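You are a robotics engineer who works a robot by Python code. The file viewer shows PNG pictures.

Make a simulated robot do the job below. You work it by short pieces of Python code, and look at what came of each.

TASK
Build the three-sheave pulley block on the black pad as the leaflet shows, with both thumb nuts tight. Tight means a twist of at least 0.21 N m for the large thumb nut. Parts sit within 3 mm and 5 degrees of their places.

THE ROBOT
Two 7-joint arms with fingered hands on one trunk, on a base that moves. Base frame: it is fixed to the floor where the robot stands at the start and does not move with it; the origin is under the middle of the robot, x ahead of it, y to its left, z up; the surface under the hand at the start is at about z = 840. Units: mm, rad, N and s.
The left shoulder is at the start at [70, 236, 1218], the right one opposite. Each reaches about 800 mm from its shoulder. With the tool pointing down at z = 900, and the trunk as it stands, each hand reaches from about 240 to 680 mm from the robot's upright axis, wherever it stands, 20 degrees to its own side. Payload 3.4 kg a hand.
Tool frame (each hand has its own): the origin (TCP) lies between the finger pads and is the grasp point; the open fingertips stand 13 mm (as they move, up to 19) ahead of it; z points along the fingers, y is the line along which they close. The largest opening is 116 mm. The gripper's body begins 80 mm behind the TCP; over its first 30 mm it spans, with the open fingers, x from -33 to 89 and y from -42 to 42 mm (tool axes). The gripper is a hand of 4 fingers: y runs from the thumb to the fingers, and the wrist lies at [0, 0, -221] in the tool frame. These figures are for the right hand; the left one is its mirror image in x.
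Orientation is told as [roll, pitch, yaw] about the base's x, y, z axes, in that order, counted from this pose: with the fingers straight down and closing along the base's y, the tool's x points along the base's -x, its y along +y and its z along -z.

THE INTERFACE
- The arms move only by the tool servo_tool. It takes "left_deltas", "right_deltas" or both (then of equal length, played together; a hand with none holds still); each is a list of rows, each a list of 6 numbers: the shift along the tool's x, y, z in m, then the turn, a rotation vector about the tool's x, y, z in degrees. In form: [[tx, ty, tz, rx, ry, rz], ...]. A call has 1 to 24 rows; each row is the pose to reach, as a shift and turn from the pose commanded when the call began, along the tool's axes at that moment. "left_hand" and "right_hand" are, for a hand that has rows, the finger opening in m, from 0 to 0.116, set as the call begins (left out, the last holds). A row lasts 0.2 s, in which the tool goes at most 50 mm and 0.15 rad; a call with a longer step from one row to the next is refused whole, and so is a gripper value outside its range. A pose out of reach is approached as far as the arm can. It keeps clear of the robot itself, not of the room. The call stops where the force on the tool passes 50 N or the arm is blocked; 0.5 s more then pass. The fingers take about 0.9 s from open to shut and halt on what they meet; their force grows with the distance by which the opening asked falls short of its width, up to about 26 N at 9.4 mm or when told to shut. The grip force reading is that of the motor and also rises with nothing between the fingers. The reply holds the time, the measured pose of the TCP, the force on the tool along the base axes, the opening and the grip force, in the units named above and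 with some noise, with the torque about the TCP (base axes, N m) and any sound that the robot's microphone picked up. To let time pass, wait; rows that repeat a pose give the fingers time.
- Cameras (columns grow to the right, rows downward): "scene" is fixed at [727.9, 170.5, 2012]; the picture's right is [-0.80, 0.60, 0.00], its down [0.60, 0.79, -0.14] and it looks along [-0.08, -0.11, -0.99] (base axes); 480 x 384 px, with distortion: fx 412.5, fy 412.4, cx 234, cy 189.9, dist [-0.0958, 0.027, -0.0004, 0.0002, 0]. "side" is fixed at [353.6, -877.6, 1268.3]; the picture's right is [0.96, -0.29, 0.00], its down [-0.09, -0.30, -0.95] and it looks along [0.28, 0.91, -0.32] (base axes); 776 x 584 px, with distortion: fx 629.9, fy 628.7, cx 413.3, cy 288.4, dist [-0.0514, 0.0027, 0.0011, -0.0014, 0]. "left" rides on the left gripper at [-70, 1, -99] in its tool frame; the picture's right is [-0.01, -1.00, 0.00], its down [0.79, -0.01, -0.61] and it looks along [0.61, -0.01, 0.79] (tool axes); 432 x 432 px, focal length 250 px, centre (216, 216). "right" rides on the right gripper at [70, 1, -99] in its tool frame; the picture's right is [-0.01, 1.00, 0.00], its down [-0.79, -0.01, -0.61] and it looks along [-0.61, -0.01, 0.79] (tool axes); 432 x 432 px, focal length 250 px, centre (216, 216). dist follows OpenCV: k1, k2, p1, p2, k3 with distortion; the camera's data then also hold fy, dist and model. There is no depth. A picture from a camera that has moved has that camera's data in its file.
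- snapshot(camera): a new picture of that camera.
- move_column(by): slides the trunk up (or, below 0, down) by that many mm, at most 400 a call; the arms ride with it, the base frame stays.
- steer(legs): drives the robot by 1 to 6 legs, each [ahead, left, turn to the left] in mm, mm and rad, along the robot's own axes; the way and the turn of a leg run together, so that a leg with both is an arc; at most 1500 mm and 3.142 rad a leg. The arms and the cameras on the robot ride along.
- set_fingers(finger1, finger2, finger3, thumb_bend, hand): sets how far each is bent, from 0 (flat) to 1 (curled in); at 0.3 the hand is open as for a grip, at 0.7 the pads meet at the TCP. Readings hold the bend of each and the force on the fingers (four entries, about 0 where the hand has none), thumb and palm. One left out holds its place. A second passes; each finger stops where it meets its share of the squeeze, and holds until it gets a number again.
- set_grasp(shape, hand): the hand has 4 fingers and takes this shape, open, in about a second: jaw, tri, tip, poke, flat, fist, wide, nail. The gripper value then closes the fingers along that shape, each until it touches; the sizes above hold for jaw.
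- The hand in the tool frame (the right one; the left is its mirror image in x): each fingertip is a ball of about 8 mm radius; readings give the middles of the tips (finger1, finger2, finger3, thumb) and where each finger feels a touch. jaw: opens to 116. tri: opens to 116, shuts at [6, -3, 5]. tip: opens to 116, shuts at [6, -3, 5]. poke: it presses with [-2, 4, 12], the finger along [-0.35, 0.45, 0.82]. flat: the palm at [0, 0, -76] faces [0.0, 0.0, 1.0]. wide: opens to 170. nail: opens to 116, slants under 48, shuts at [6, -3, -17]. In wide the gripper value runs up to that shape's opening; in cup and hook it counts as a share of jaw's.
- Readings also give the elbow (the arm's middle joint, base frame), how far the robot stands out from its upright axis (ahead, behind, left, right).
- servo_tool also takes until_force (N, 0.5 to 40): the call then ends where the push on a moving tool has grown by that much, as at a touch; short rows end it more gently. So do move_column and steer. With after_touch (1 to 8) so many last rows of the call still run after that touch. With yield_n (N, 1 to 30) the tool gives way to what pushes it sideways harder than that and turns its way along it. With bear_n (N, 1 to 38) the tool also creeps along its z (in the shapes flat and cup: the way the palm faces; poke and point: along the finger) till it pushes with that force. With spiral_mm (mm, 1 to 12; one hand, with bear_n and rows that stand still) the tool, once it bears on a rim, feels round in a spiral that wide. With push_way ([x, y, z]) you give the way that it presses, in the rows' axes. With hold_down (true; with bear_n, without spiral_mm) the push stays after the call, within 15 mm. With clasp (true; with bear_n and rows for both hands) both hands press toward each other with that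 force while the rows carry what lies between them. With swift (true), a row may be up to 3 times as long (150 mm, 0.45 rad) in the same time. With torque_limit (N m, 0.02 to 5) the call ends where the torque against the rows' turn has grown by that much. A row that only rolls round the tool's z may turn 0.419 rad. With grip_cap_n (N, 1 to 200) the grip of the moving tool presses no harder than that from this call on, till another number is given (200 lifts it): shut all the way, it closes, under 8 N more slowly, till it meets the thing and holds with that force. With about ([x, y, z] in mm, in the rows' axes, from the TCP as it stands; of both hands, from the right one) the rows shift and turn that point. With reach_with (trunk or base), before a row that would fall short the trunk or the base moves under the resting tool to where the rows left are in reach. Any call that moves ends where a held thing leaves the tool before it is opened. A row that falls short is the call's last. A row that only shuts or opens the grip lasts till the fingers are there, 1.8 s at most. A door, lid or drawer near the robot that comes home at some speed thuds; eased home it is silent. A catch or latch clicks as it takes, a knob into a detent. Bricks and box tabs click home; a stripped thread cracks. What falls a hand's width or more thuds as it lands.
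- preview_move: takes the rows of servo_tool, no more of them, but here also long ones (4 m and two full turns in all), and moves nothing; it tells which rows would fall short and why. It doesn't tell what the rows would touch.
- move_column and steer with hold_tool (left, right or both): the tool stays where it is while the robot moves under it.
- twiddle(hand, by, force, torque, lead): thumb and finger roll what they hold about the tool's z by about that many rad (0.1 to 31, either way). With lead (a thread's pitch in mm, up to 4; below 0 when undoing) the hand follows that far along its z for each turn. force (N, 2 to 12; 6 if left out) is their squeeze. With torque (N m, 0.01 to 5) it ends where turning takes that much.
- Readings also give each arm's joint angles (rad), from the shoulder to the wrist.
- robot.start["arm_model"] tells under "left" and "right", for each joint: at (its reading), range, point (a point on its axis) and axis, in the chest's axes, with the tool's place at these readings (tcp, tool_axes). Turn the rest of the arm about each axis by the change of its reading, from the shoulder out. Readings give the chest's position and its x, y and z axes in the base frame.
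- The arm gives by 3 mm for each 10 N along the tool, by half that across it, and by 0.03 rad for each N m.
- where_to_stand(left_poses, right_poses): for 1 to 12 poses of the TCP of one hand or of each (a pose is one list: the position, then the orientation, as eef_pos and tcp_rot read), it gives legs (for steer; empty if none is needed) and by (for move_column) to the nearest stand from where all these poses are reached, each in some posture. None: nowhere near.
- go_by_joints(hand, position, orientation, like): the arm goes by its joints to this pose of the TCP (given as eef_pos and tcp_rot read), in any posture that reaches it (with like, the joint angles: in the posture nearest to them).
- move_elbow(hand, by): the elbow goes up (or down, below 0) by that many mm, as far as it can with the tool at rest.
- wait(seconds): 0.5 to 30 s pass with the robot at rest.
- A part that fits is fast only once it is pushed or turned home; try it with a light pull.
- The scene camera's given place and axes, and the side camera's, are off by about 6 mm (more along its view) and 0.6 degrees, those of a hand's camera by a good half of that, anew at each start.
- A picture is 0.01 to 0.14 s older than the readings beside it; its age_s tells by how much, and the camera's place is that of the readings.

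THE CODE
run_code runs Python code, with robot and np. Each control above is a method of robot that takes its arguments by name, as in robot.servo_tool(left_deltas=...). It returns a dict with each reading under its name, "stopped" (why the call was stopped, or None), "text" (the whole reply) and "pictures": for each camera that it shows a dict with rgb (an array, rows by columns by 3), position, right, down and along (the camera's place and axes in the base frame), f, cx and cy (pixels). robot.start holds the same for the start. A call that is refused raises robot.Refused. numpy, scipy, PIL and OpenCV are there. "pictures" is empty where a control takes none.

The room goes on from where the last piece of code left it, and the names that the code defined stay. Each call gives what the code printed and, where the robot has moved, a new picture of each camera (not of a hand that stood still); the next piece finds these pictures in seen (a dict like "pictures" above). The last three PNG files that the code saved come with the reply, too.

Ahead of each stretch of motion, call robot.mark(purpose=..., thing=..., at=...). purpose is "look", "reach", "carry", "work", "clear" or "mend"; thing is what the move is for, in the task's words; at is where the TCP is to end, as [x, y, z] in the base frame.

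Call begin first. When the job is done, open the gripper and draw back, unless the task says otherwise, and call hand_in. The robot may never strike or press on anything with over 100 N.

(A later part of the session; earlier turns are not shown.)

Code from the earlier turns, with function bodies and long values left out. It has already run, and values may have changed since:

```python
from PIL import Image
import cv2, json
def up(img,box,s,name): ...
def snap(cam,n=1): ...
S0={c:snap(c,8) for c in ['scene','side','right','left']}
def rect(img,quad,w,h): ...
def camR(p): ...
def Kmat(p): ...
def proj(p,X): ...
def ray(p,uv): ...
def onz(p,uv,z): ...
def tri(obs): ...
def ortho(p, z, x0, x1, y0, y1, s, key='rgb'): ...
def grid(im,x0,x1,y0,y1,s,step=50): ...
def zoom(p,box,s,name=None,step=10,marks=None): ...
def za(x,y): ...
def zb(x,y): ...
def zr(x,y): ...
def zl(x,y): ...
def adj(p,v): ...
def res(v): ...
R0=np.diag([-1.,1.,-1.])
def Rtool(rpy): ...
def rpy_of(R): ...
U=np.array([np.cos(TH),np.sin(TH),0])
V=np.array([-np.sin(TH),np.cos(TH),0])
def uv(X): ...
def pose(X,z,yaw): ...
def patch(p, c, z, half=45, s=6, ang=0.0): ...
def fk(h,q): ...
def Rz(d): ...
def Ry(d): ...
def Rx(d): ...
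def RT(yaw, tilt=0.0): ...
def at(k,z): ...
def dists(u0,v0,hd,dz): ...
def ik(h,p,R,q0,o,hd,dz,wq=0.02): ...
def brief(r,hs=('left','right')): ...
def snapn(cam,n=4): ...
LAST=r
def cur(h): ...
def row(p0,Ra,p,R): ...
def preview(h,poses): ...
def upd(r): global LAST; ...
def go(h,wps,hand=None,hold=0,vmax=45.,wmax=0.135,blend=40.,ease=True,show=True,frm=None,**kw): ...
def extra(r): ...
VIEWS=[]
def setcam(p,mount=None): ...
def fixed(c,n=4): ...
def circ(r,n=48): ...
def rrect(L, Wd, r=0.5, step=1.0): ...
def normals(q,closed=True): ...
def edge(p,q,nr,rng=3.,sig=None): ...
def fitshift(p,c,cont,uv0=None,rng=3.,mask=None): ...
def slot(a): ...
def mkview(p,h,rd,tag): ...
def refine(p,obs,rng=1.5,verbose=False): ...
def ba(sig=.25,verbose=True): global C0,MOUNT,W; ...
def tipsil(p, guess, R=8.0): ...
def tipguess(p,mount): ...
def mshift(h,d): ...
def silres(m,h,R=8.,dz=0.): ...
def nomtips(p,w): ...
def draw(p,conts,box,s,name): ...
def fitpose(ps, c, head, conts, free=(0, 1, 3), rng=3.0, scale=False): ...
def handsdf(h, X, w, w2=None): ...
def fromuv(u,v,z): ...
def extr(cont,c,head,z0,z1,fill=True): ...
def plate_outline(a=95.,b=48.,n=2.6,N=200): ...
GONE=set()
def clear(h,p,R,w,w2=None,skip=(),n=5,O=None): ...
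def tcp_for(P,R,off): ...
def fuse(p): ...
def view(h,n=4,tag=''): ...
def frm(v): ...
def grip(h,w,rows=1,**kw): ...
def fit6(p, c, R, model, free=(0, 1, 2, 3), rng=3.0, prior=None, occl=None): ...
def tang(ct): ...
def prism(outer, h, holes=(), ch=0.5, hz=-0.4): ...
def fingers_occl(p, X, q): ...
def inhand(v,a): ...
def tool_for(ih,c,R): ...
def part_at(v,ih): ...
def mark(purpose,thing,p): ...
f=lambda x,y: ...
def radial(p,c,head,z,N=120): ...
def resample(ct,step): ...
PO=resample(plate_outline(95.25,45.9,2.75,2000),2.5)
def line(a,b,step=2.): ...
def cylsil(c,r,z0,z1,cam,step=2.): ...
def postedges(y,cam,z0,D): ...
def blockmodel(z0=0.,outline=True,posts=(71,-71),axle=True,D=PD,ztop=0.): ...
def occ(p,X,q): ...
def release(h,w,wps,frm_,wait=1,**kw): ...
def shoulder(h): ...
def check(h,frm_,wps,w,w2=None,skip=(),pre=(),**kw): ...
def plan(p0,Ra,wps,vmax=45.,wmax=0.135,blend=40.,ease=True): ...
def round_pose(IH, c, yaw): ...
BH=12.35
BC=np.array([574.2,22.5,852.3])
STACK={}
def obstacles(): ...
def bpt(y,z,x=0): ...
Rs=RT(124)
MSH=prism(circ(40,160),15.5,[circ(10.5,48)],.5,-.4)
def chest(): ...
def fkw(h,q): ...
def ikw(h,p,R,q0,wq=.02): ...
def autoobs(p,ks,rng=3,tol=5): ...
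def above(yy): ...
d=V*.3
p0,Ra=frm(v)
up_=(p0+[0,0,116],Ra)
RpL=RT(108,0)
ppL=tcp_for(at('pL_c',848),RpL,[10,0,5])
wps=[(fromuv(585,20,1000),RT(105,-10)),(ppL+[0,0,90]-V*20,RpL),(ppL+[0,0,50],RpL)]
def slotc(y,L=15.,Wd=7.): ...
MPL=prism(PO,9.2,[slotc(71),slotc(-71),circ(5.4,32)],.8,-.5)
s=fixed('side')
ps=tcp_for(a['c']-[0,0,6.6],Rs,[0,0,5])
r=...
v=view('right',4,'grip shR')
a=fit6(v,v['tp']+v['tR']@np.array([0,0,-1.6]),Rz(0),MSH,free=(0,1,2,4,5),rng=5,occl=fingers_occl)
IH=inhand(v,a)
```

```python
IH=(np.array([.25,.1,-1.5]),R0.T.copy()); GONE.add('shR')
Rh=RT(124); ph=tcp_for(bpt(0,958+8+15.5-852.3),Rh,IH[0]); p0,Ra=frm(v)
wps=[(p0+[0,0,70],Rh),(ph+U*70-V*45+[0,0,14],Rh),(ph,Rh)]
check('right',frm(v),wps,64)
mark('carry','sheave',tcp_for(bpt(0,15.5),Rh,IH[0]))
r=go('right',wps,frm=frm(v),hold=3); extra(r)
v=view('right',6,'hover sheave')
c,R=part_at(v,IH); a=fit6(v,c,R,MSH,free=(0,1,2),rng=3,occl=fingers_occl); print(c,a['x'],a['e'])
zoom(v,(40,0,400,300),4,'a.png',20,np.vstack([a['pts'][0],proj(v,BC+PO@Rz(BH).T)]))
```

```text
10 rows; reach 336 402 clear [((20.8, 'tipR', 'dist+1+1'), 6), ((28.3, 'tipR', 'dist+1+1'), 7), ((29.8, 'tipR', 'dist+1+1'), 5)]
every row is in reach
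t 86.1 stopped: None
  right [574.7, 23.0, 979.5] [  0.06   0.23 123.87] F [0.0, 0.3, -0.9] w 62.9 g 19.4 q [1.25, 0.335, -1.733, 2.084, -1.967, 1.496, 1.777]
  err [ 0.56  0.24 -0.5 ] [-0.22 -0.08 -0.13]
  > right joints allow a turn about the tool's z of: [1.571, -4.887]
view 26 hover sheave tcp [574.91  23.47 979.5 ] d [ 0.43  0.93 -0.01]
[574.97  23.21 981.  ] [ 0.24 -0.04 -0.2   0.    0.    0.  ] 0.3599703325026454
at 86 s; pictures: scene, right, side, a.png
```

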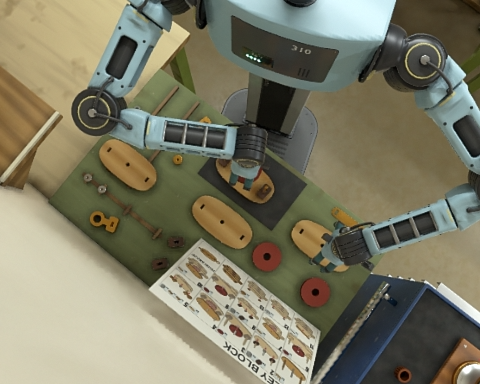

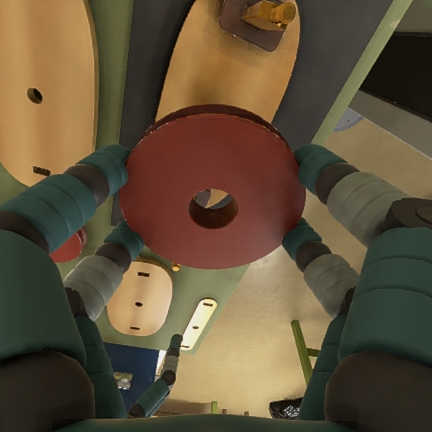

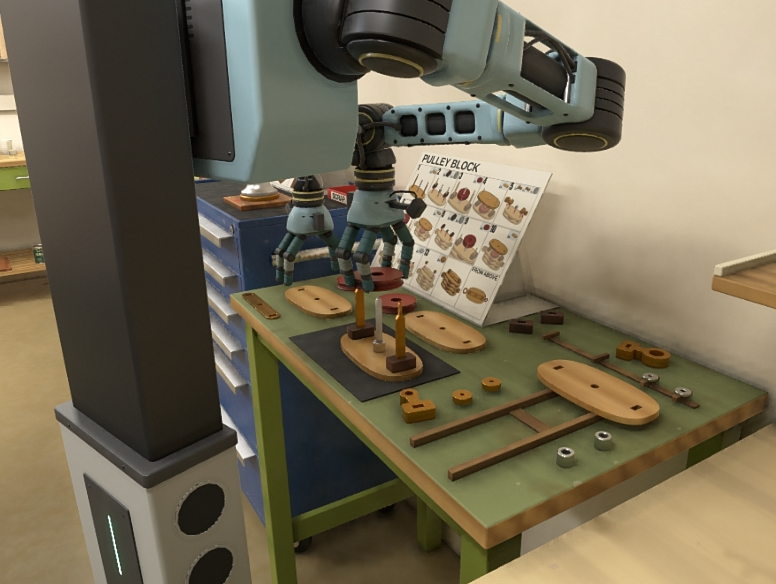

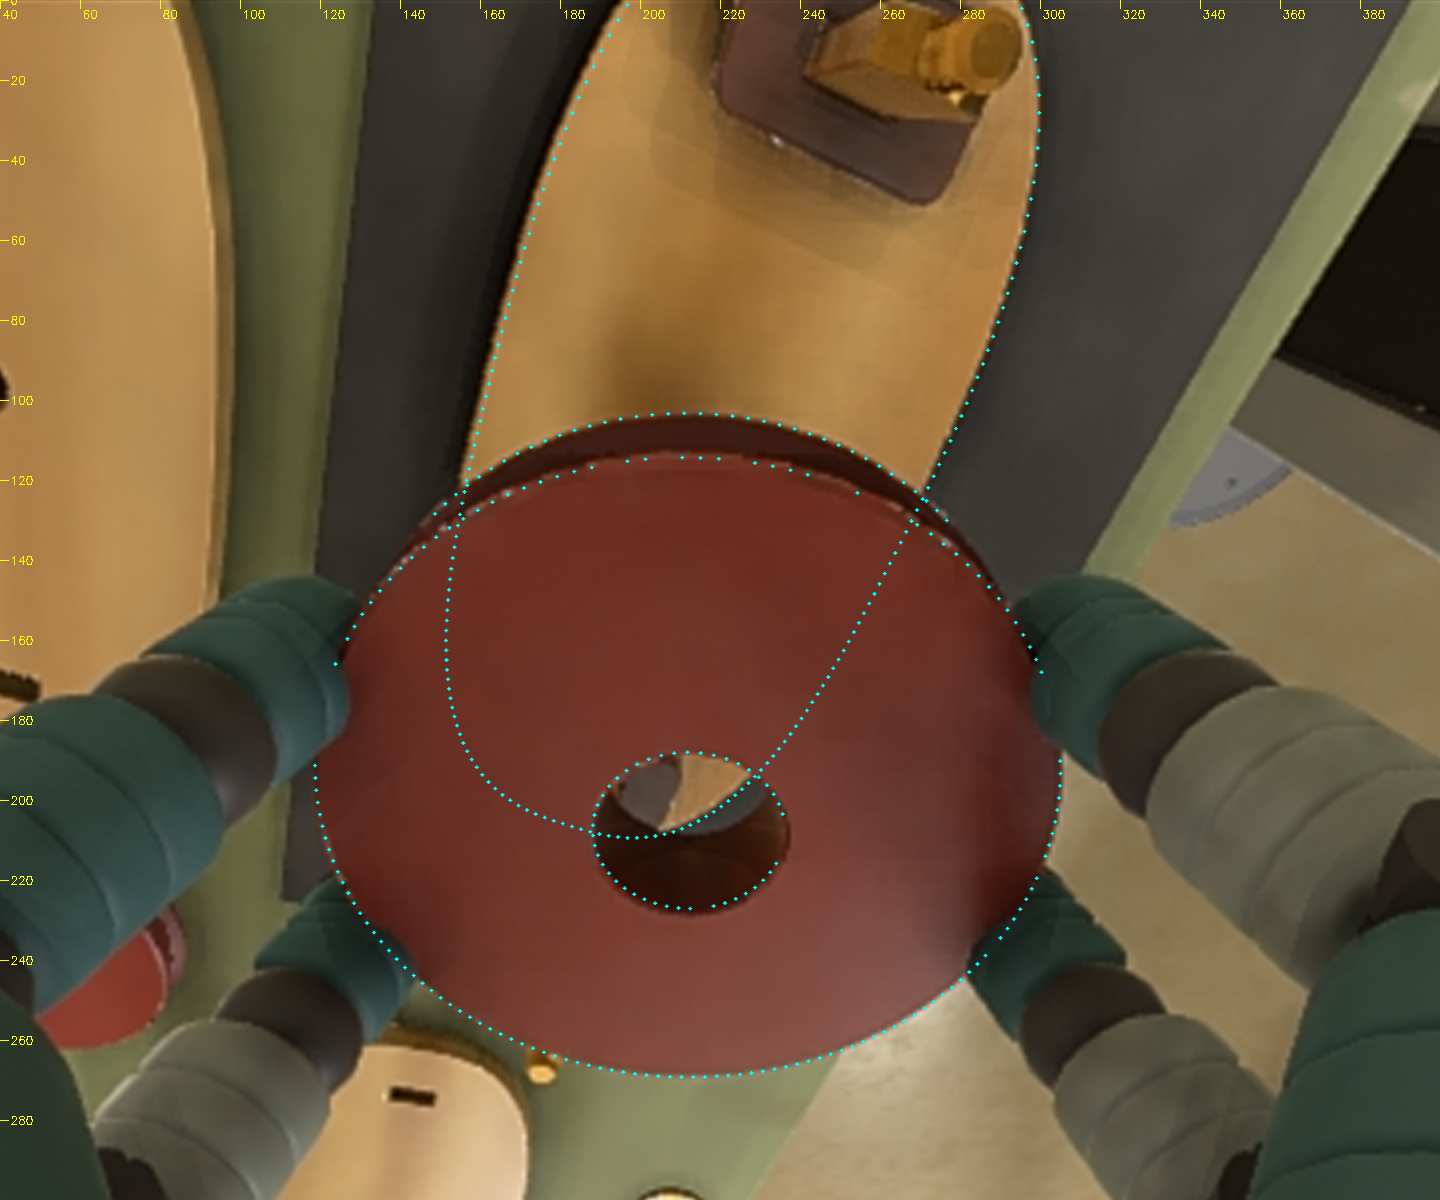

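```python
def notsheave(p,X,q):
    c,R=part_at(p,IH); o=np.ones(len(X))
    for dz in (0,-15.5):
        Y=onz(p,q,c[2]+dz); o*=(np.linalg.norm(Y[:,:2]-c[:2],axis=1)>42)|(X[:,2]>c[2]+dz)
    return o*fingers_occl(p,X,q)
b=fit6(v,BC,Rz(BH),blockmodel(z0=17,posts=(-71,),axle=False),free=(0,1,2),rng=3,occl=notsheave); print(b['c'],b['e'])
pe=tcp_for([b['c'][0],b['c'][1],852.3+17+5+15.5],Rh,IH[0])
r=go('right',[(pe+[0,0,70],Rh),(pe,Rh)],frm=frm(v),vmax=21,blend=5,hold=2); extra(r)
v=view('right',6,'over bush')
c,R=part_at(v,IH); a=fit6(v,c,R,MSH,free=(0,1,2),rng=3,occl=fingers_occl); print(c,a['x'],a['e'])
def axlemodel(z0): return lambda cam:(lambda L:(np.vstack([l[0] for l in L]),np.vstack([l[1] for l in L]),np.ones(sum(len(l[0]) for l in L))))(cylsil(np.zeros(2),5.,z0,83,cam,1.))
b=fit6(v,BC,Rz(BH),axlemodel(42),free=(0,1),rng=5); print(b['c'],b['e'])
zoom(v,(40,0,400,432),3.2,'a.png',20,np.vstack([a['pts'][0],b['pts'][0],proj(v,BC+PO@Rz(BH).T)]))
```

```text
[575.39  21.95 855.2 ] 0.18572030173623005
t 88.7 stopped: None
  right [574.0, 22.7, 888.2] [  0.06   0.23 123.87] F [-0.2, -0.1, -1.1] w 62.9 g 18.9 q [1.117, 0.298, -1.885, 1.895, -2.142, 1.325, 1.731]
  err [-1.34  0.49 -0.1 ] [-0.22 -0.08 -0.13]
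  > right joints allow a turn about the tool's z of: [1.92, -4.887]
view 27 over bush tcp [574.13  23.05 888.61] d [0.25 0.7  0.82]
[574.18  22.79 890.11] [0.14 0.01 0.07 0.   0.   0.  ] 0.2802196354211891
[574.25  22.51 852.3 ] 0.1409892261019489
at 89 s; pictures: scene, right, side, a.png
```

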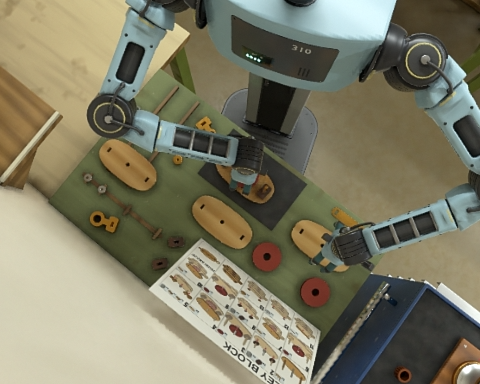

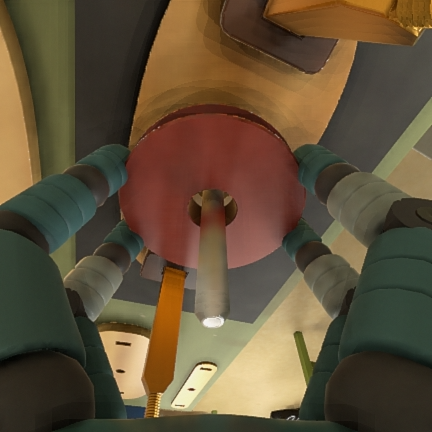

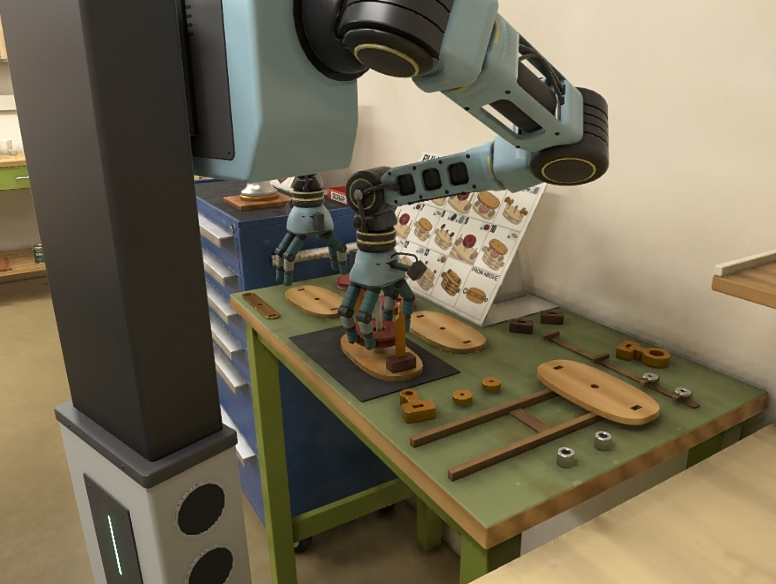

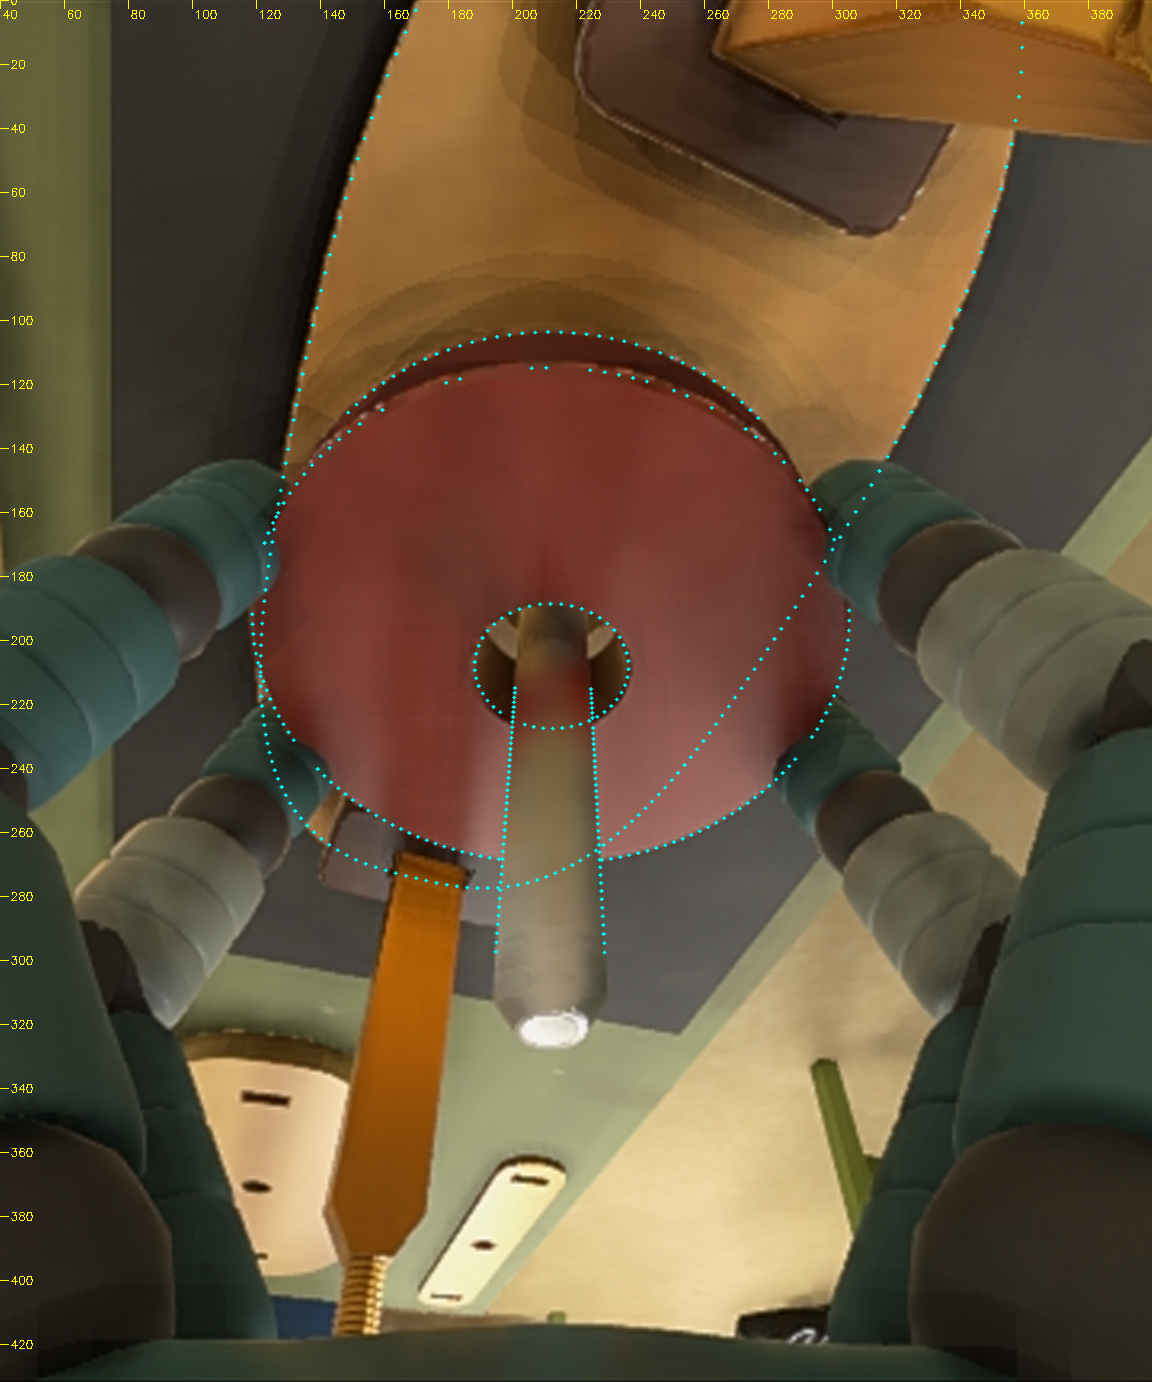

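```python
p0,Ra=frm(v); d=np.array([0,-.25,0])
r=go('right',[(p0+d+[0,0,-3],Ra),(p0+d+[0,0,-24],Ra)],frm=frm(v),vmax=3.5,blend=1,ease=False,until_force=4); extra(r)
v=view('right',4,'sheave down'); print(part_at(v,IH)[0])
zoom(v,(110,90,320,330),4.5,'a.png',20)
```

```text
t 90.0 stopped: stopped in row 4 (right hand): the force on the tool changed by as much as was asked; the commanded pose now lies on the row's line, as far along as the tool got
  right [574.3, 22.4, 883.2] [  0.06   0.23 123.87] F [0.1, 0.1, -1.4] w 62.9 g 19.0 q [1.11, 0.295, -1.888, 1.881, -2.15, 1.316, 1.726]
  err [ 0.17 -0.4  18.59] [-0.07 -0.04 -0.06]
  > right joints allow a turn about the tool's z of: [1.92, -4.887]
  > stopped in row 4 (right hand): the force on the tool changed by as much as was asked; the commanded pose now lies on the row's line, as far along as the tool got
view 28 sheave down tcp [574.68  22.72 883.39] d [0.77 0.65 0.38]
[574.74  22.47 884.89]
at 90 s; pictures: scene, right, side, a.png
```

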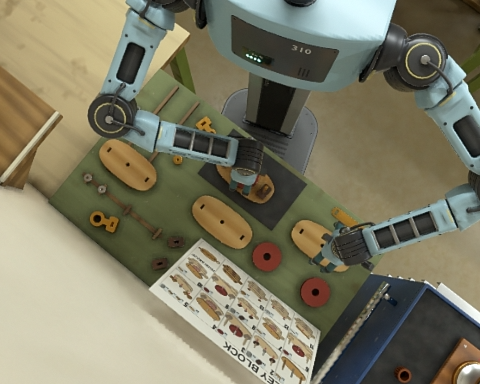

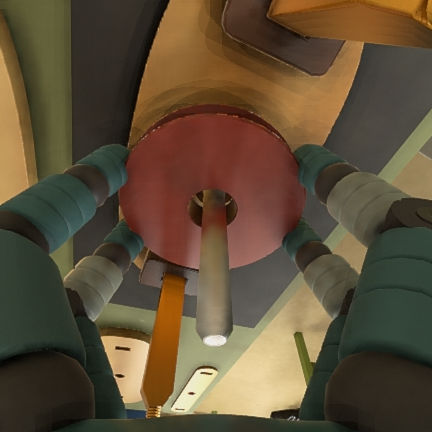

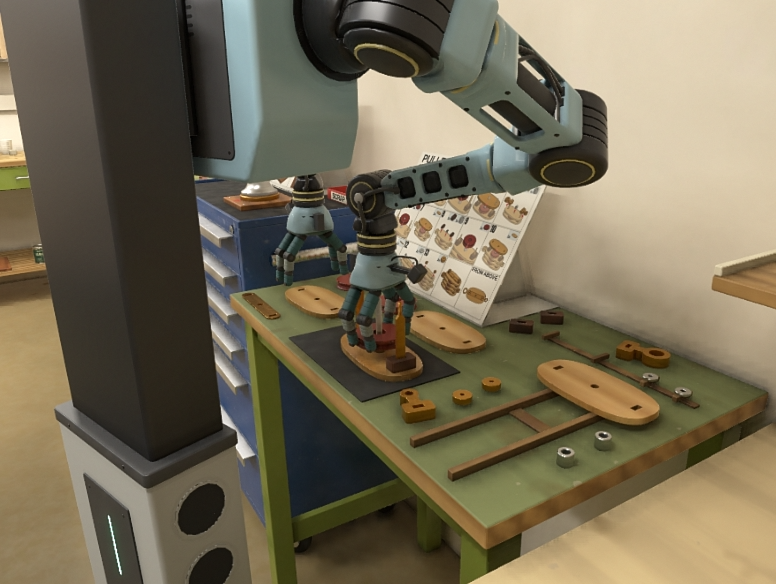

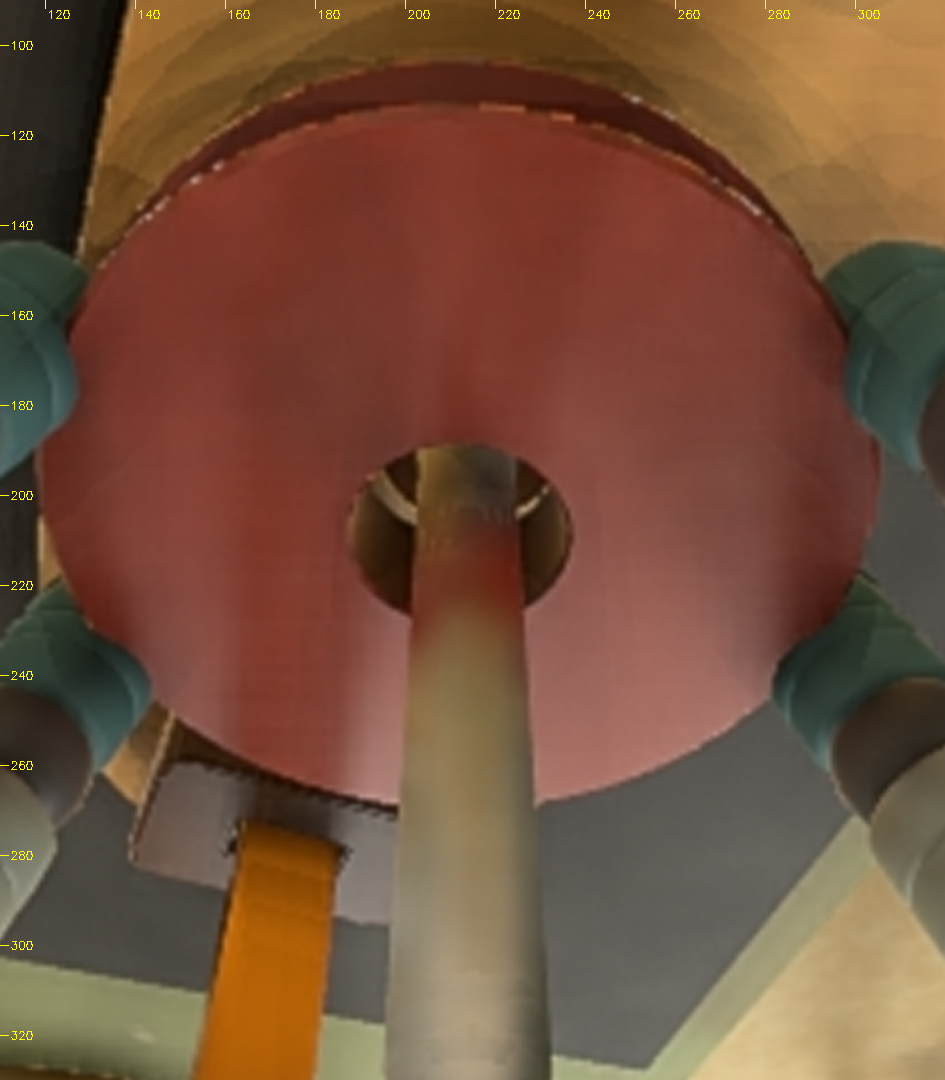

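```python
def ring(r,z=0.,n=72):
    ct=circ(r,n); return ct+[0,0,z],tang(ct)
v=view('right',8,'on bush rim')
c,R=part_at(v,IH); a=fit6(v,c,R,MSH,free=(0,1,2),rng=3,occl=fingers_occl); print(c,a['x'],a['e'])
b=fit6(v,BC,Rz(BH),axlemodel(40),free=(0,1),rng=5); print(b['c'],b['e'], 'tool frame offset',v['tR'].T@np.r_[b['c'][:2]-a['c'][:2],0])
b2=fit6(v,BC,Rz(BH),blockmodel(z0=45,posts=(71,),axle=True),free=(0,1,2,3),rng=4,occl=notsheave); print(b2['c'],b2['head'],b2['e'], 'tool frame offset',v['tR'].T@np.r_[b2['c'][:2]-a['c'][:2],0])
P,_=ring(9.9,-15.5); P2,_=ring(10.3,-15.5)
zoom(v,(180,175,250,235),16,'a.png',10,np.vstack([proj(v,a['c']+P2),a['pts'][0]]))
```

```text
view 29 on bush rim tcp [574.68  22.72 883.39] d [0.77 0.65 0.38]
[574.74  22.47 884.89] [0.17 0.02 0.07 0.   0.   0.  ] 0.27164865820184125
[574.32  21.94 852.3 ] 0.125135049910358 tool frame offset [0.11 0.79 0.  ]
[574.99  20.94 853.61] 12.244982171983636 0.20620845325685358 tool frame offset [1.32 0.8  0.  ]
at 90 s; pictures: a.png
```

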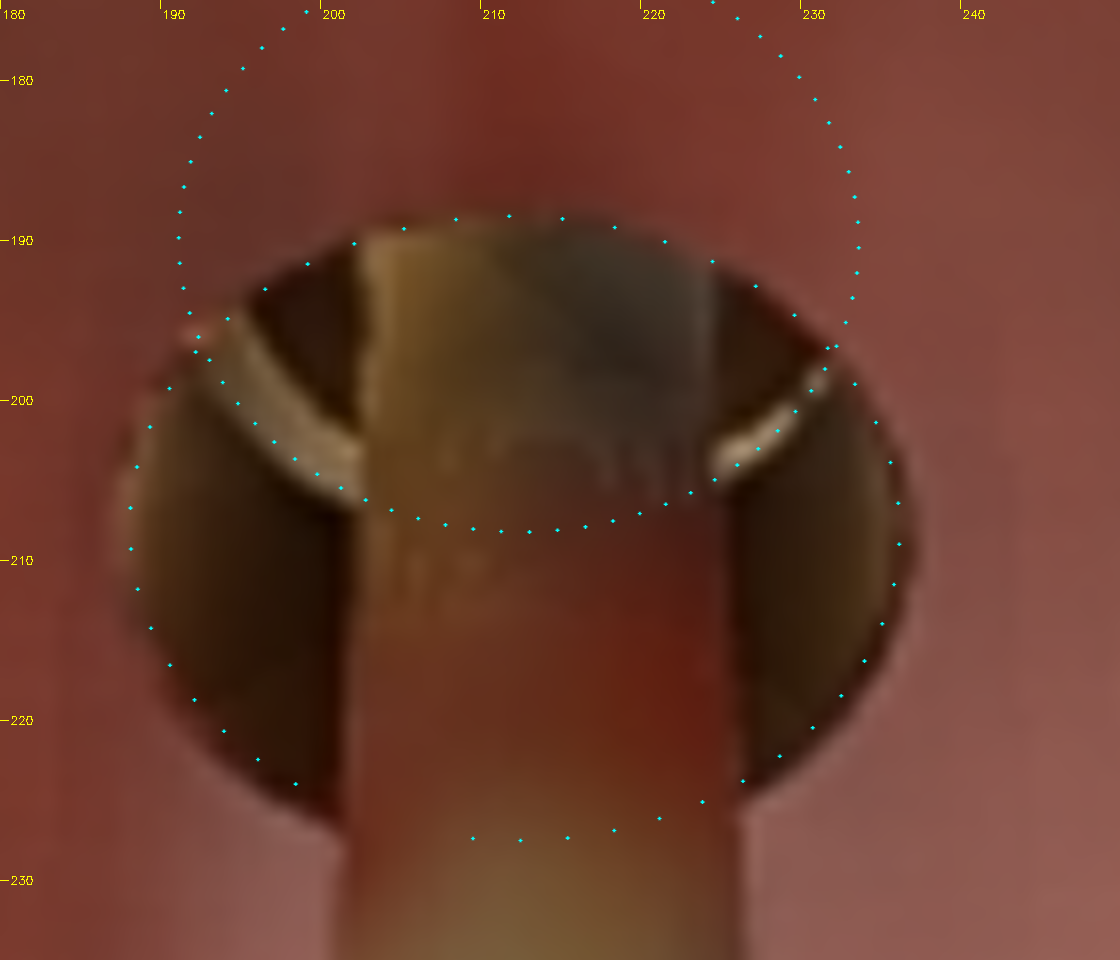

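```python
p0,Ra=frm(v); d=Ra@np.array([.4,.65,0])
r=go('right',[(p0+d+[0,0,.2],Ra),(p0+d+[0,0,-1],Ra),(p0+d+[0,0,-19],Ra)],frm=frm(v),vmax=1.0,blend=0,ease=False,until_force=6) if False else None
rows=[row(p0,Ra,p0+d+[0,0,z],Ra) for z in [.2,-.3,-1.5,-4,-8,-12,-16,-19]]
r=upd(robot.servo_tool(right_deltas=rows,until_force=6)); brief(r,['right']); extra(r)
v=view('right',4,'sheave down'); print(part_at(v,IH)[0])
zoom(v,(110,90,320,330),4.5,'a.png',20)
```

```text
t 91.6 stopped: stopped in row 6 (right hand): the force on the tool changed by as much as was asked; the commanded pose now lies on the row's line, as far along as the tool got
  right [572.5, 22.5, 882.5] [  0.06   0.23 123.87] F [-0.1, 0.1, -1.3] w 62.9 g 19.4 q [1.107, 0.298, -1.888, 1.883, -2.154, 1.318, 1.726]
  > right joints allow a turn about the tool's z of: [1.92, -4.887]
  > stopped in row 6 (right hand): the force on the tool changed by as much as was asked; the commanded pose now lies on the row's line, as far along as the tool got
view 30 sheave down tcp [573.81  22.53 882.69] d [2.61 0.07 0.38]
[573.86  22.28 884.19]
at 92 s; pictures: scene, side, a.png
```

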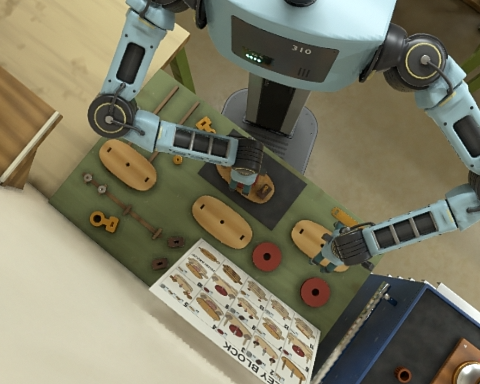

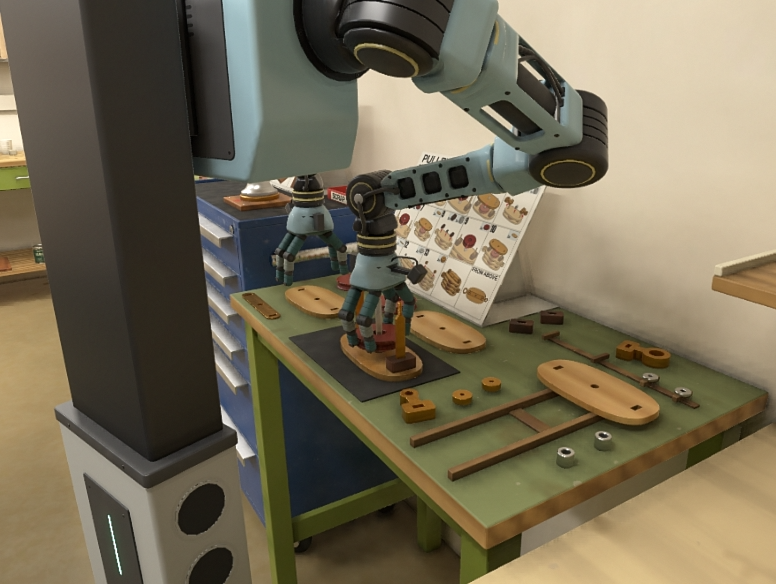

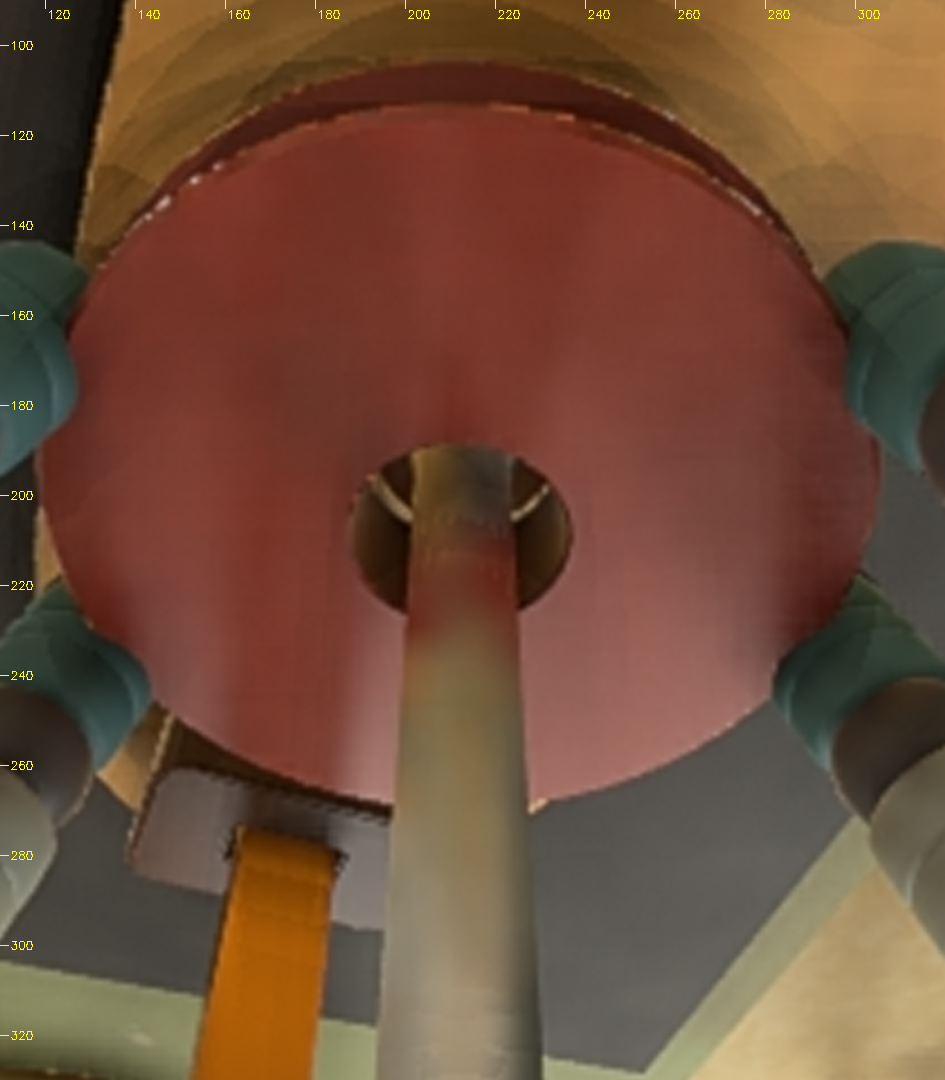

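```python
mark('work','sheave',tcp_for(bpt(0,15.5),Rh,IH[0]))
r=upd(robot.servo_tool(right_deltas=[[0,0,0,0,0,0]]*2,bear_n=8,spiral_mm=2.5)); brief(r,['right']); extra(r)
v=view('right',4,'sheave down'); print(part_at(v,IH)[0])
zoom(v,(110,90,320,330),4.5,'a.png',20)
```

```text
t 110.1 stopped: None
  right [572.3, 21.0, 867.0] [ -0.06   0.23 123.93] F [0.1, 0.2, 1.1] w 62.8 g 18.7 q [1.061, 0.291, -1.892, 1.84, -2.192, 1.3, 1.709]
  > right joints allow a turn about the tool's z of: [1.92, -5.061]
  > the right tool went since the first touch: [-0.4, -0.6, 0.0]
view 31 sheave down tcp [573.49  21.36 867.04] d [2.38 0.71 0.08]
[573.54  21.1  868.54]
at 110 s; pictures: scene, right, side, a.png
```

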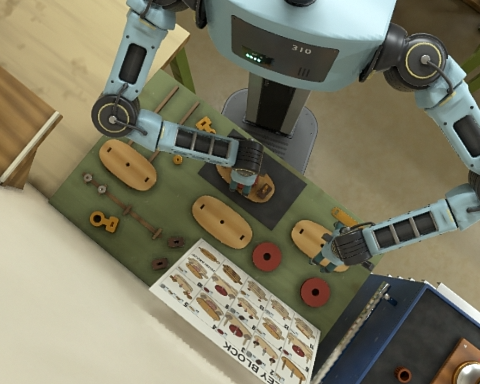

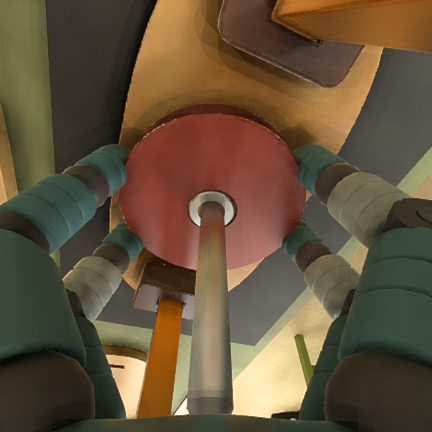

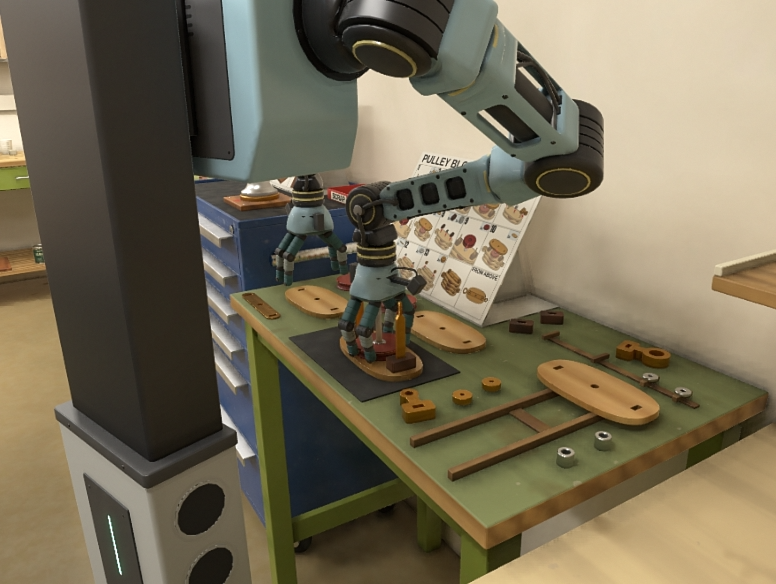

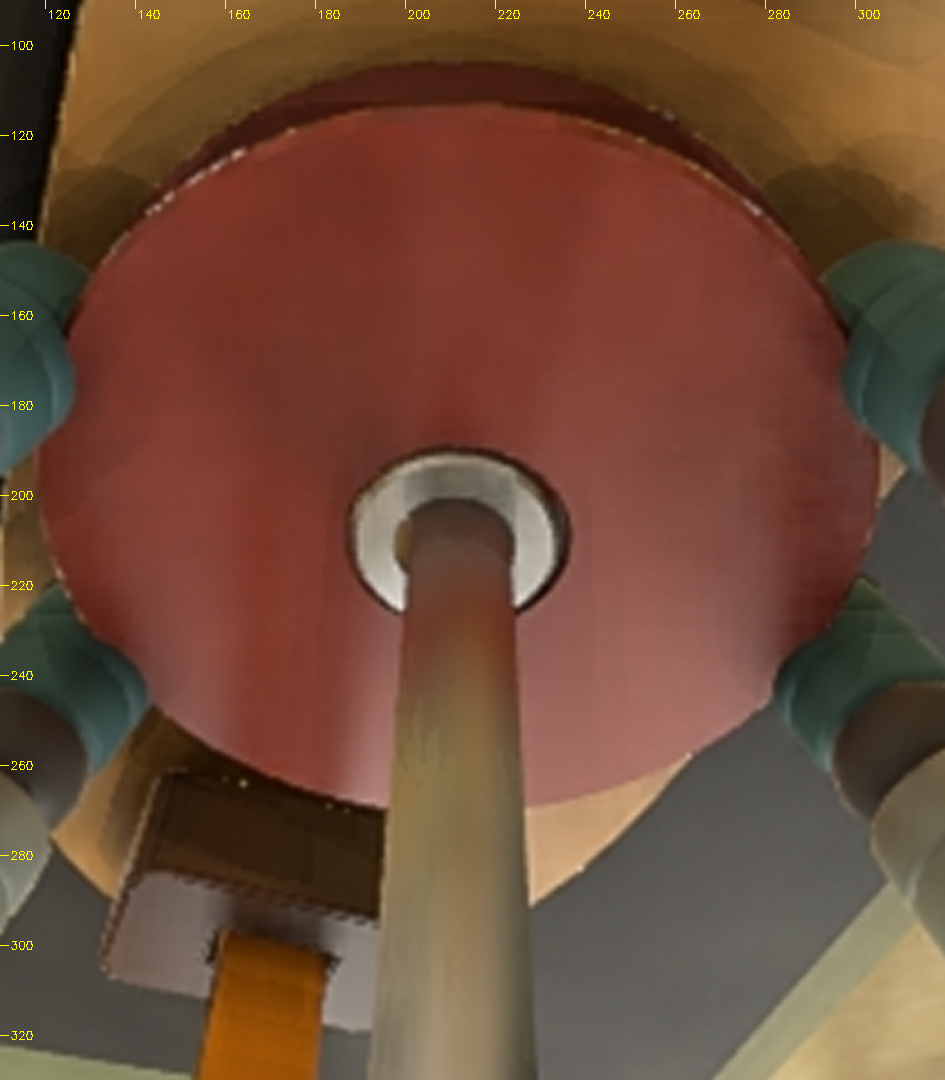

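```python
c,R=part_at(v,IH); a=fit6(v,c,R,MSH,free=(0,1,2),rng=3,occl=fingers_occl); print(c,a['x'],a['e'])
b=fit6(v,BC,Rz(BH),axlemodel(24),free=(0,1),rng=5); print(b['c'],b['e'], 'tool frame offset',v['tR'].T@np.r_[b['c'][:2]-a['c'][:2],0])
b2=fit6(v,BC,Rz(BH),blockmodel(z0=24,posts=(71,),axle=True),free=(0,1,2,3),rng=4,occl=notsheave); print(b2['c'],b2['head'],b2['e'], 'tool frame offset',v['tR'].T@np.r_[b2['c'][:2]-a['c'][:2],0])
STACK['sh1']=lambda:extr(circ(40,100),BC,0,852.3,868.3)
STACK['p1']=lambda:extr(PO,BC,BH,869.3,878.6)
# eye shapes: origin at the slot's centre, slot along x, ring toward +y
def eye_outline(d,r,neck):
    m=np.zeros((1400,1000),np.uint8); S=10; o=np.array([500,300])
    def poly(ct): cv2.fillPoly(m,[np.int32(np.round(ct[:,:2]*S+o))],255)
    poly(rrect(42,26,4,.3)); poly(circ(r,200)+[0,d,0]); poly(rrect(neck,d,.1,.5)+[0,d/2,0])
    ct=max(cv2.findContours(m,cv2.RETR_EXTERNAL,cv2.CHAIN_APPROX_NONE)[0],key=len)[:,0,:].astype(float); ct=(ct-o)/S
    from scipy.ndimage import gaussian_filter1d
    ct=gaussian_filter1d(ct,4,axis=0,mode='wrap')
    if np.cross(ct,np.roll(ct,-1,0)).sum()<0: ct=ct[::-1]
    return resample(np.c_[ct,np.zeros(len(ct))],1.2)
EO=eye_outline(46,21,17); eO=eye_outline(38,13,16.5)
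ME=prism(EO,17,[slotc(0,14.8,6.6),circ(12,48)+[0,46,0]],.8,-.6); Me=prism(eO,17,[slotc(0,14.8,6.6),circ(6.2,32)+[0,38,0]],.8,-.6)
a=fit6(VIEWS[0],at('E_s',857),Rz(212.3),ME,free=(0,1,3),rng=3,occl=fingers_occl); print('E',a['c'],a['head'],a['e']); i1=zoom(VIEWS[0],(210,140,320,215),8,None,20,a['pts'][0])
a=fit6(S0['right'],at('e_s',857),Rz(2),Me,free=(0,1,3),rng=3); print('e',a['c'],a['head'],a['e']); i2=zoom(S0['right'],(215,88,270,138),16,None,20,a['pts'][0])
Image.fromarray(np.vstack([i1,i2])).save('a.png')
```

```text
[573.54  21.1  868.54] [ 0.45 -0.14  0.84  0.    0.    0.  ] 0.3133630982938732
[573.27  21.64 852.3 ] 0.13365783113170288 tool frame offset [-0.97  0.22 -0.  ]
[574.04  20.45 854.18] 12.9199170682889 0.19288239646653454 tool frame offset [0.44 0.25 0.  ]
E [958.19 -92.99 857.  ] -147.5315332110561 0.31982028275747487
e [ 577.1  -174.05  857.  ] 1.8633305555304458 0.16507564952363668
at 110 s; pictures: a.png
```

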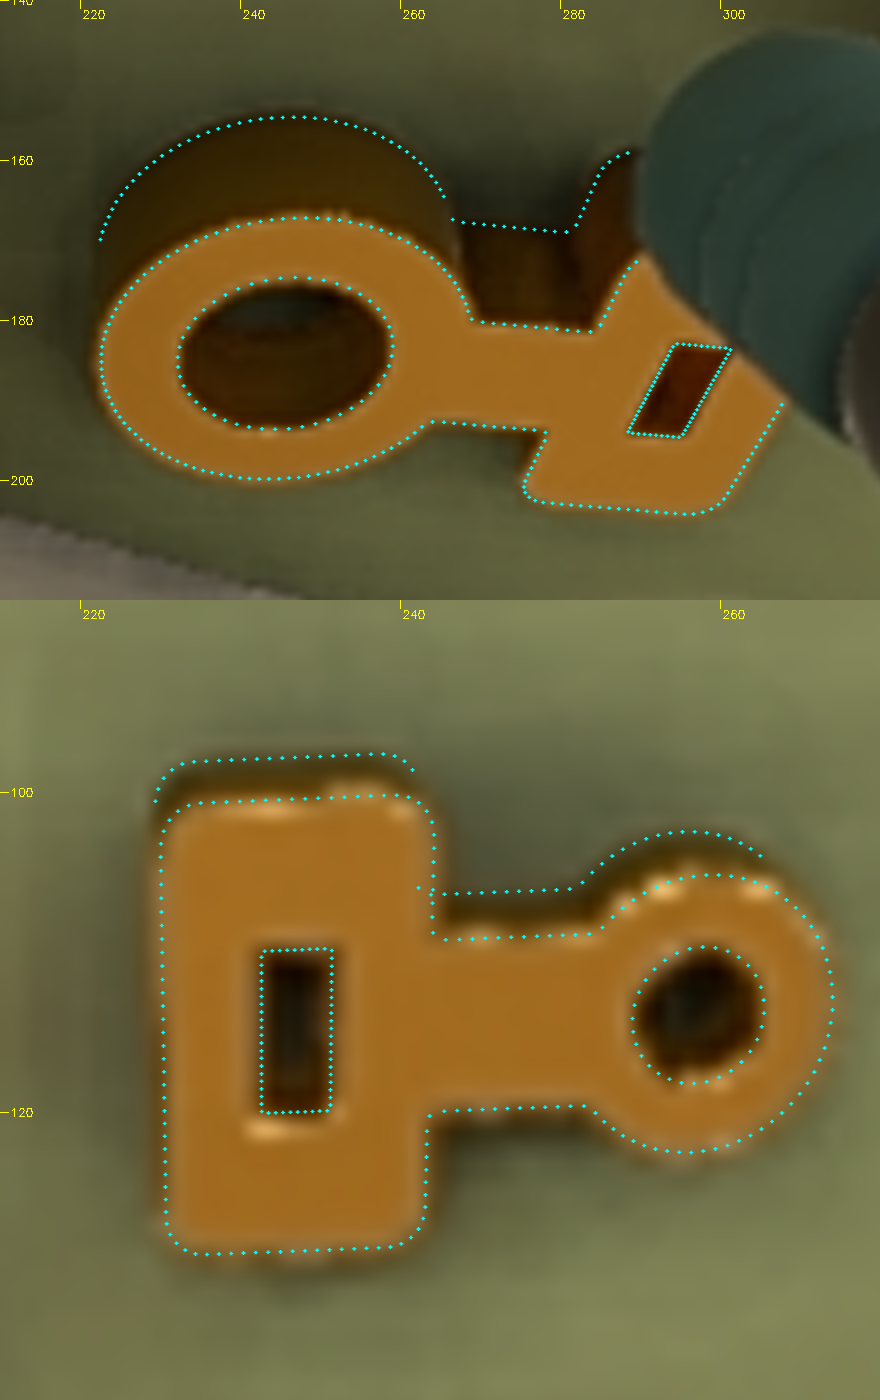

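```python
p0,Ra=frm(v); up_=(p0+[0,0,118],Ra)
ce=np.array([577.1,-174.05,857.]); he=1.86
Re=RT(he+90); pe=tcp_for(ce+[0,0,-7.5],Re,[19,0,5]); print(uv(pe),clear('right',pe,Re,54,skip=['e_s','e_r']))
wps=[(fromuv(605,-240,985),RT(112)),(pe+U*25+[0,0,55],Re),(pe+[0,0,30],Re)]
check('right',up_,wps,84,pre=[up_])
print(clear('right',p0,Ra,82,skip=['sh1','p1','base']))
```

```text
[ 517.64 -297.36  854.5 ] [(12.1, 'n1', 'dist+1-1'), (52.9, 'tipR', 'blk'), (57.5, 'n2', 'dist-1-1'), (58.4, 'base', 'dist-1-1'), (59.3, 'p1', 'dist-1-1')]
11 rows; reach 254 340 clear [((18.7, 'tipR', 'dist-1+1'), 3), ((20.3, 'n1', 'dist+1-1'), 10), ((22.6, 'n1', 'dist+1-1'), 9)]
every row is in reach
[(5.0, 'axle', 'body'), (18.0, 'tipR', 'cam'), (18.3, 'tipL', 'blk'), (22.0, 's1R', 'dist+1+1'), (22.3, 's1L', 'dist-1-1')]
at 110 s; pictures: scene, side
```

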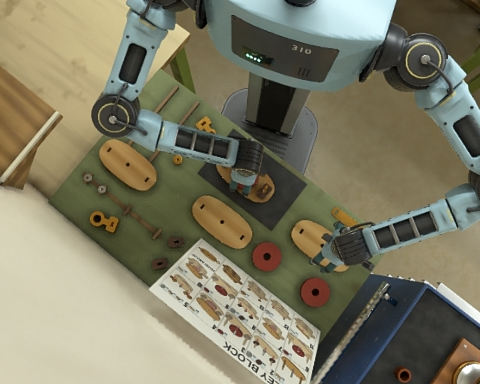

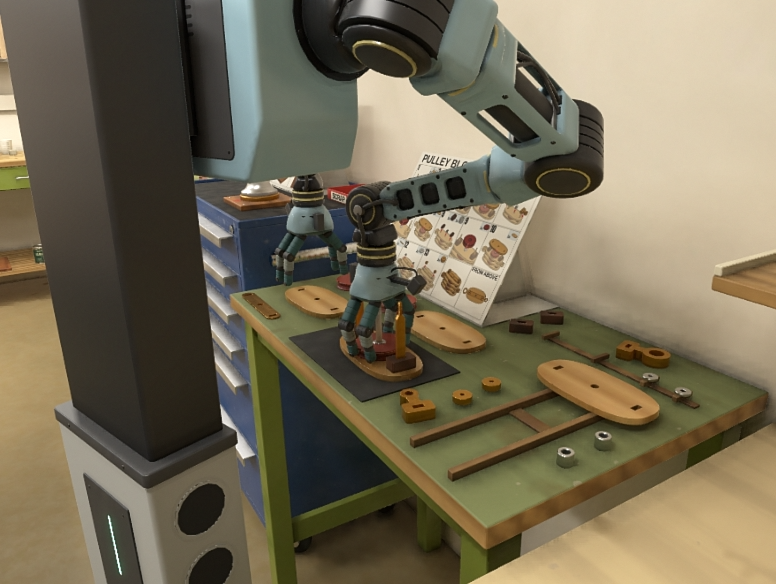

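```python
mark('clear','sheave',up_[0])
r=release('right',82,[up_],(p0,Ra),wait=2,vmax=40)
mark('reach','small eye',pe)
r=go('right',wps,hand=54,frm=up_,hold=1); extra(r)
v=view('left',4,'pre pL')
a=fit6(v,np.array([520.9,312.3,850.]),Rz(18),MPL,free=(0,1,2,3),rng=4,occl=fingers_occl); print(a['c'],a['head'],a['e'])
RpL=RT(a['head']+90); ppL=tcp_for(a['c']+[0,0,-9.2+8],RpL,[10,0,5])
mark('reach','cheek plate',ppL)
r=go('left',[(ppL+[0,0,10],RpL)],frm=frm(v),show=False)
r=go('left',[(ppL+[0,0,-3],RpL)],frm=(ppL+[0,0,10],RpL),vmax=2.5,ease=False,until_force=2.5); extra(r); print(r['left_finger forces'],r.get('left_touch'))
v=view('left',4,'at pL')
a=fit6(v,a['c'],a['R'],MPL,free=(0,1,2,3),rng=4,occl=fingers_occl); print(a['c'],a['head'],a['e'],inhand(v,a)[0])
s=fixed('side'); zoom(s,(260,230,450,395),6,'b.png')
```

```text
t 113.0 stopped: None
  right [573.9, 21.0, 985.0] [ -0.06   0.11 123.87] F [-0.2, -0.6, -0.6] w 83.1 g 0.0 q [1.223, 0.347, -1.703, 2.098, -1.981, 1.527, 1.772]
  > right joints allow a turn about the tool's z of: [1.571, -4.887]
t 115.3 stopped: None
  right [577.2, -154.6, 883.7] [ 0.4  -0.4  92.02] F [-0.3, -0.3, 0.4] w 54.7 g 0.0 q [0.916, 0.929, -1.984, 2.402, -2.564, 1.314, 2.246]
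  err [ 0.72  0.46 -0.8 ] [0.39 0.41 0.16]
  > right joints allow a turn about the tool's z of: [1.396, -5.585]
view 32 pre pL tcp [516.3  319.92 903.91] d [ 1.99  1.04 -0.98]
[521.22 312.17 850.26] 17.997086576705218 0.19508229962963766
t 118.5 stopped: stopped in row 6 (left hand): the force on the tool changed by as much as was asked; the commanded pose now lies on the row's line, as far along as the tool got
  left [516.0, 321.3, 851.1] [  0.17   0.11 107.77] F [-0.6, 1.0, 1.8] w 104.2 g 0.0 q [1.138, 1.016, -1.841, 1.737, -1.953, 0.998, 0.593]
  err [-2.13 -0.38  0.04] [-0.16  0.13 -0.22]
  > left joints allow a turn about the tool's z of: [3.665, -2.443]
  > stopped in row 6 (left hand): the force on the tool changed by as much as was asked; the commanded pose now lies on the row's line, as far along as the tool got
[0.4, 0.4, 0.5, 0.0, 0.8, 0.0] [[-18.9, 60.2, 12.6], [18.9, 60.2, 11.8], [19.5, -60.3, 11.5], [-19.1, -60.4, 12.1]]
view 33 at pL tcp [516.61 321.15 851.2 ] d [ 1.23 -0.31  0.19]
[519.92 311.31 849.05] 17.743008909522114 0.31164755792564264 [10.38 -0.14  2.16]
at 119 s; pictures: scene, right, left, side, b.png
```

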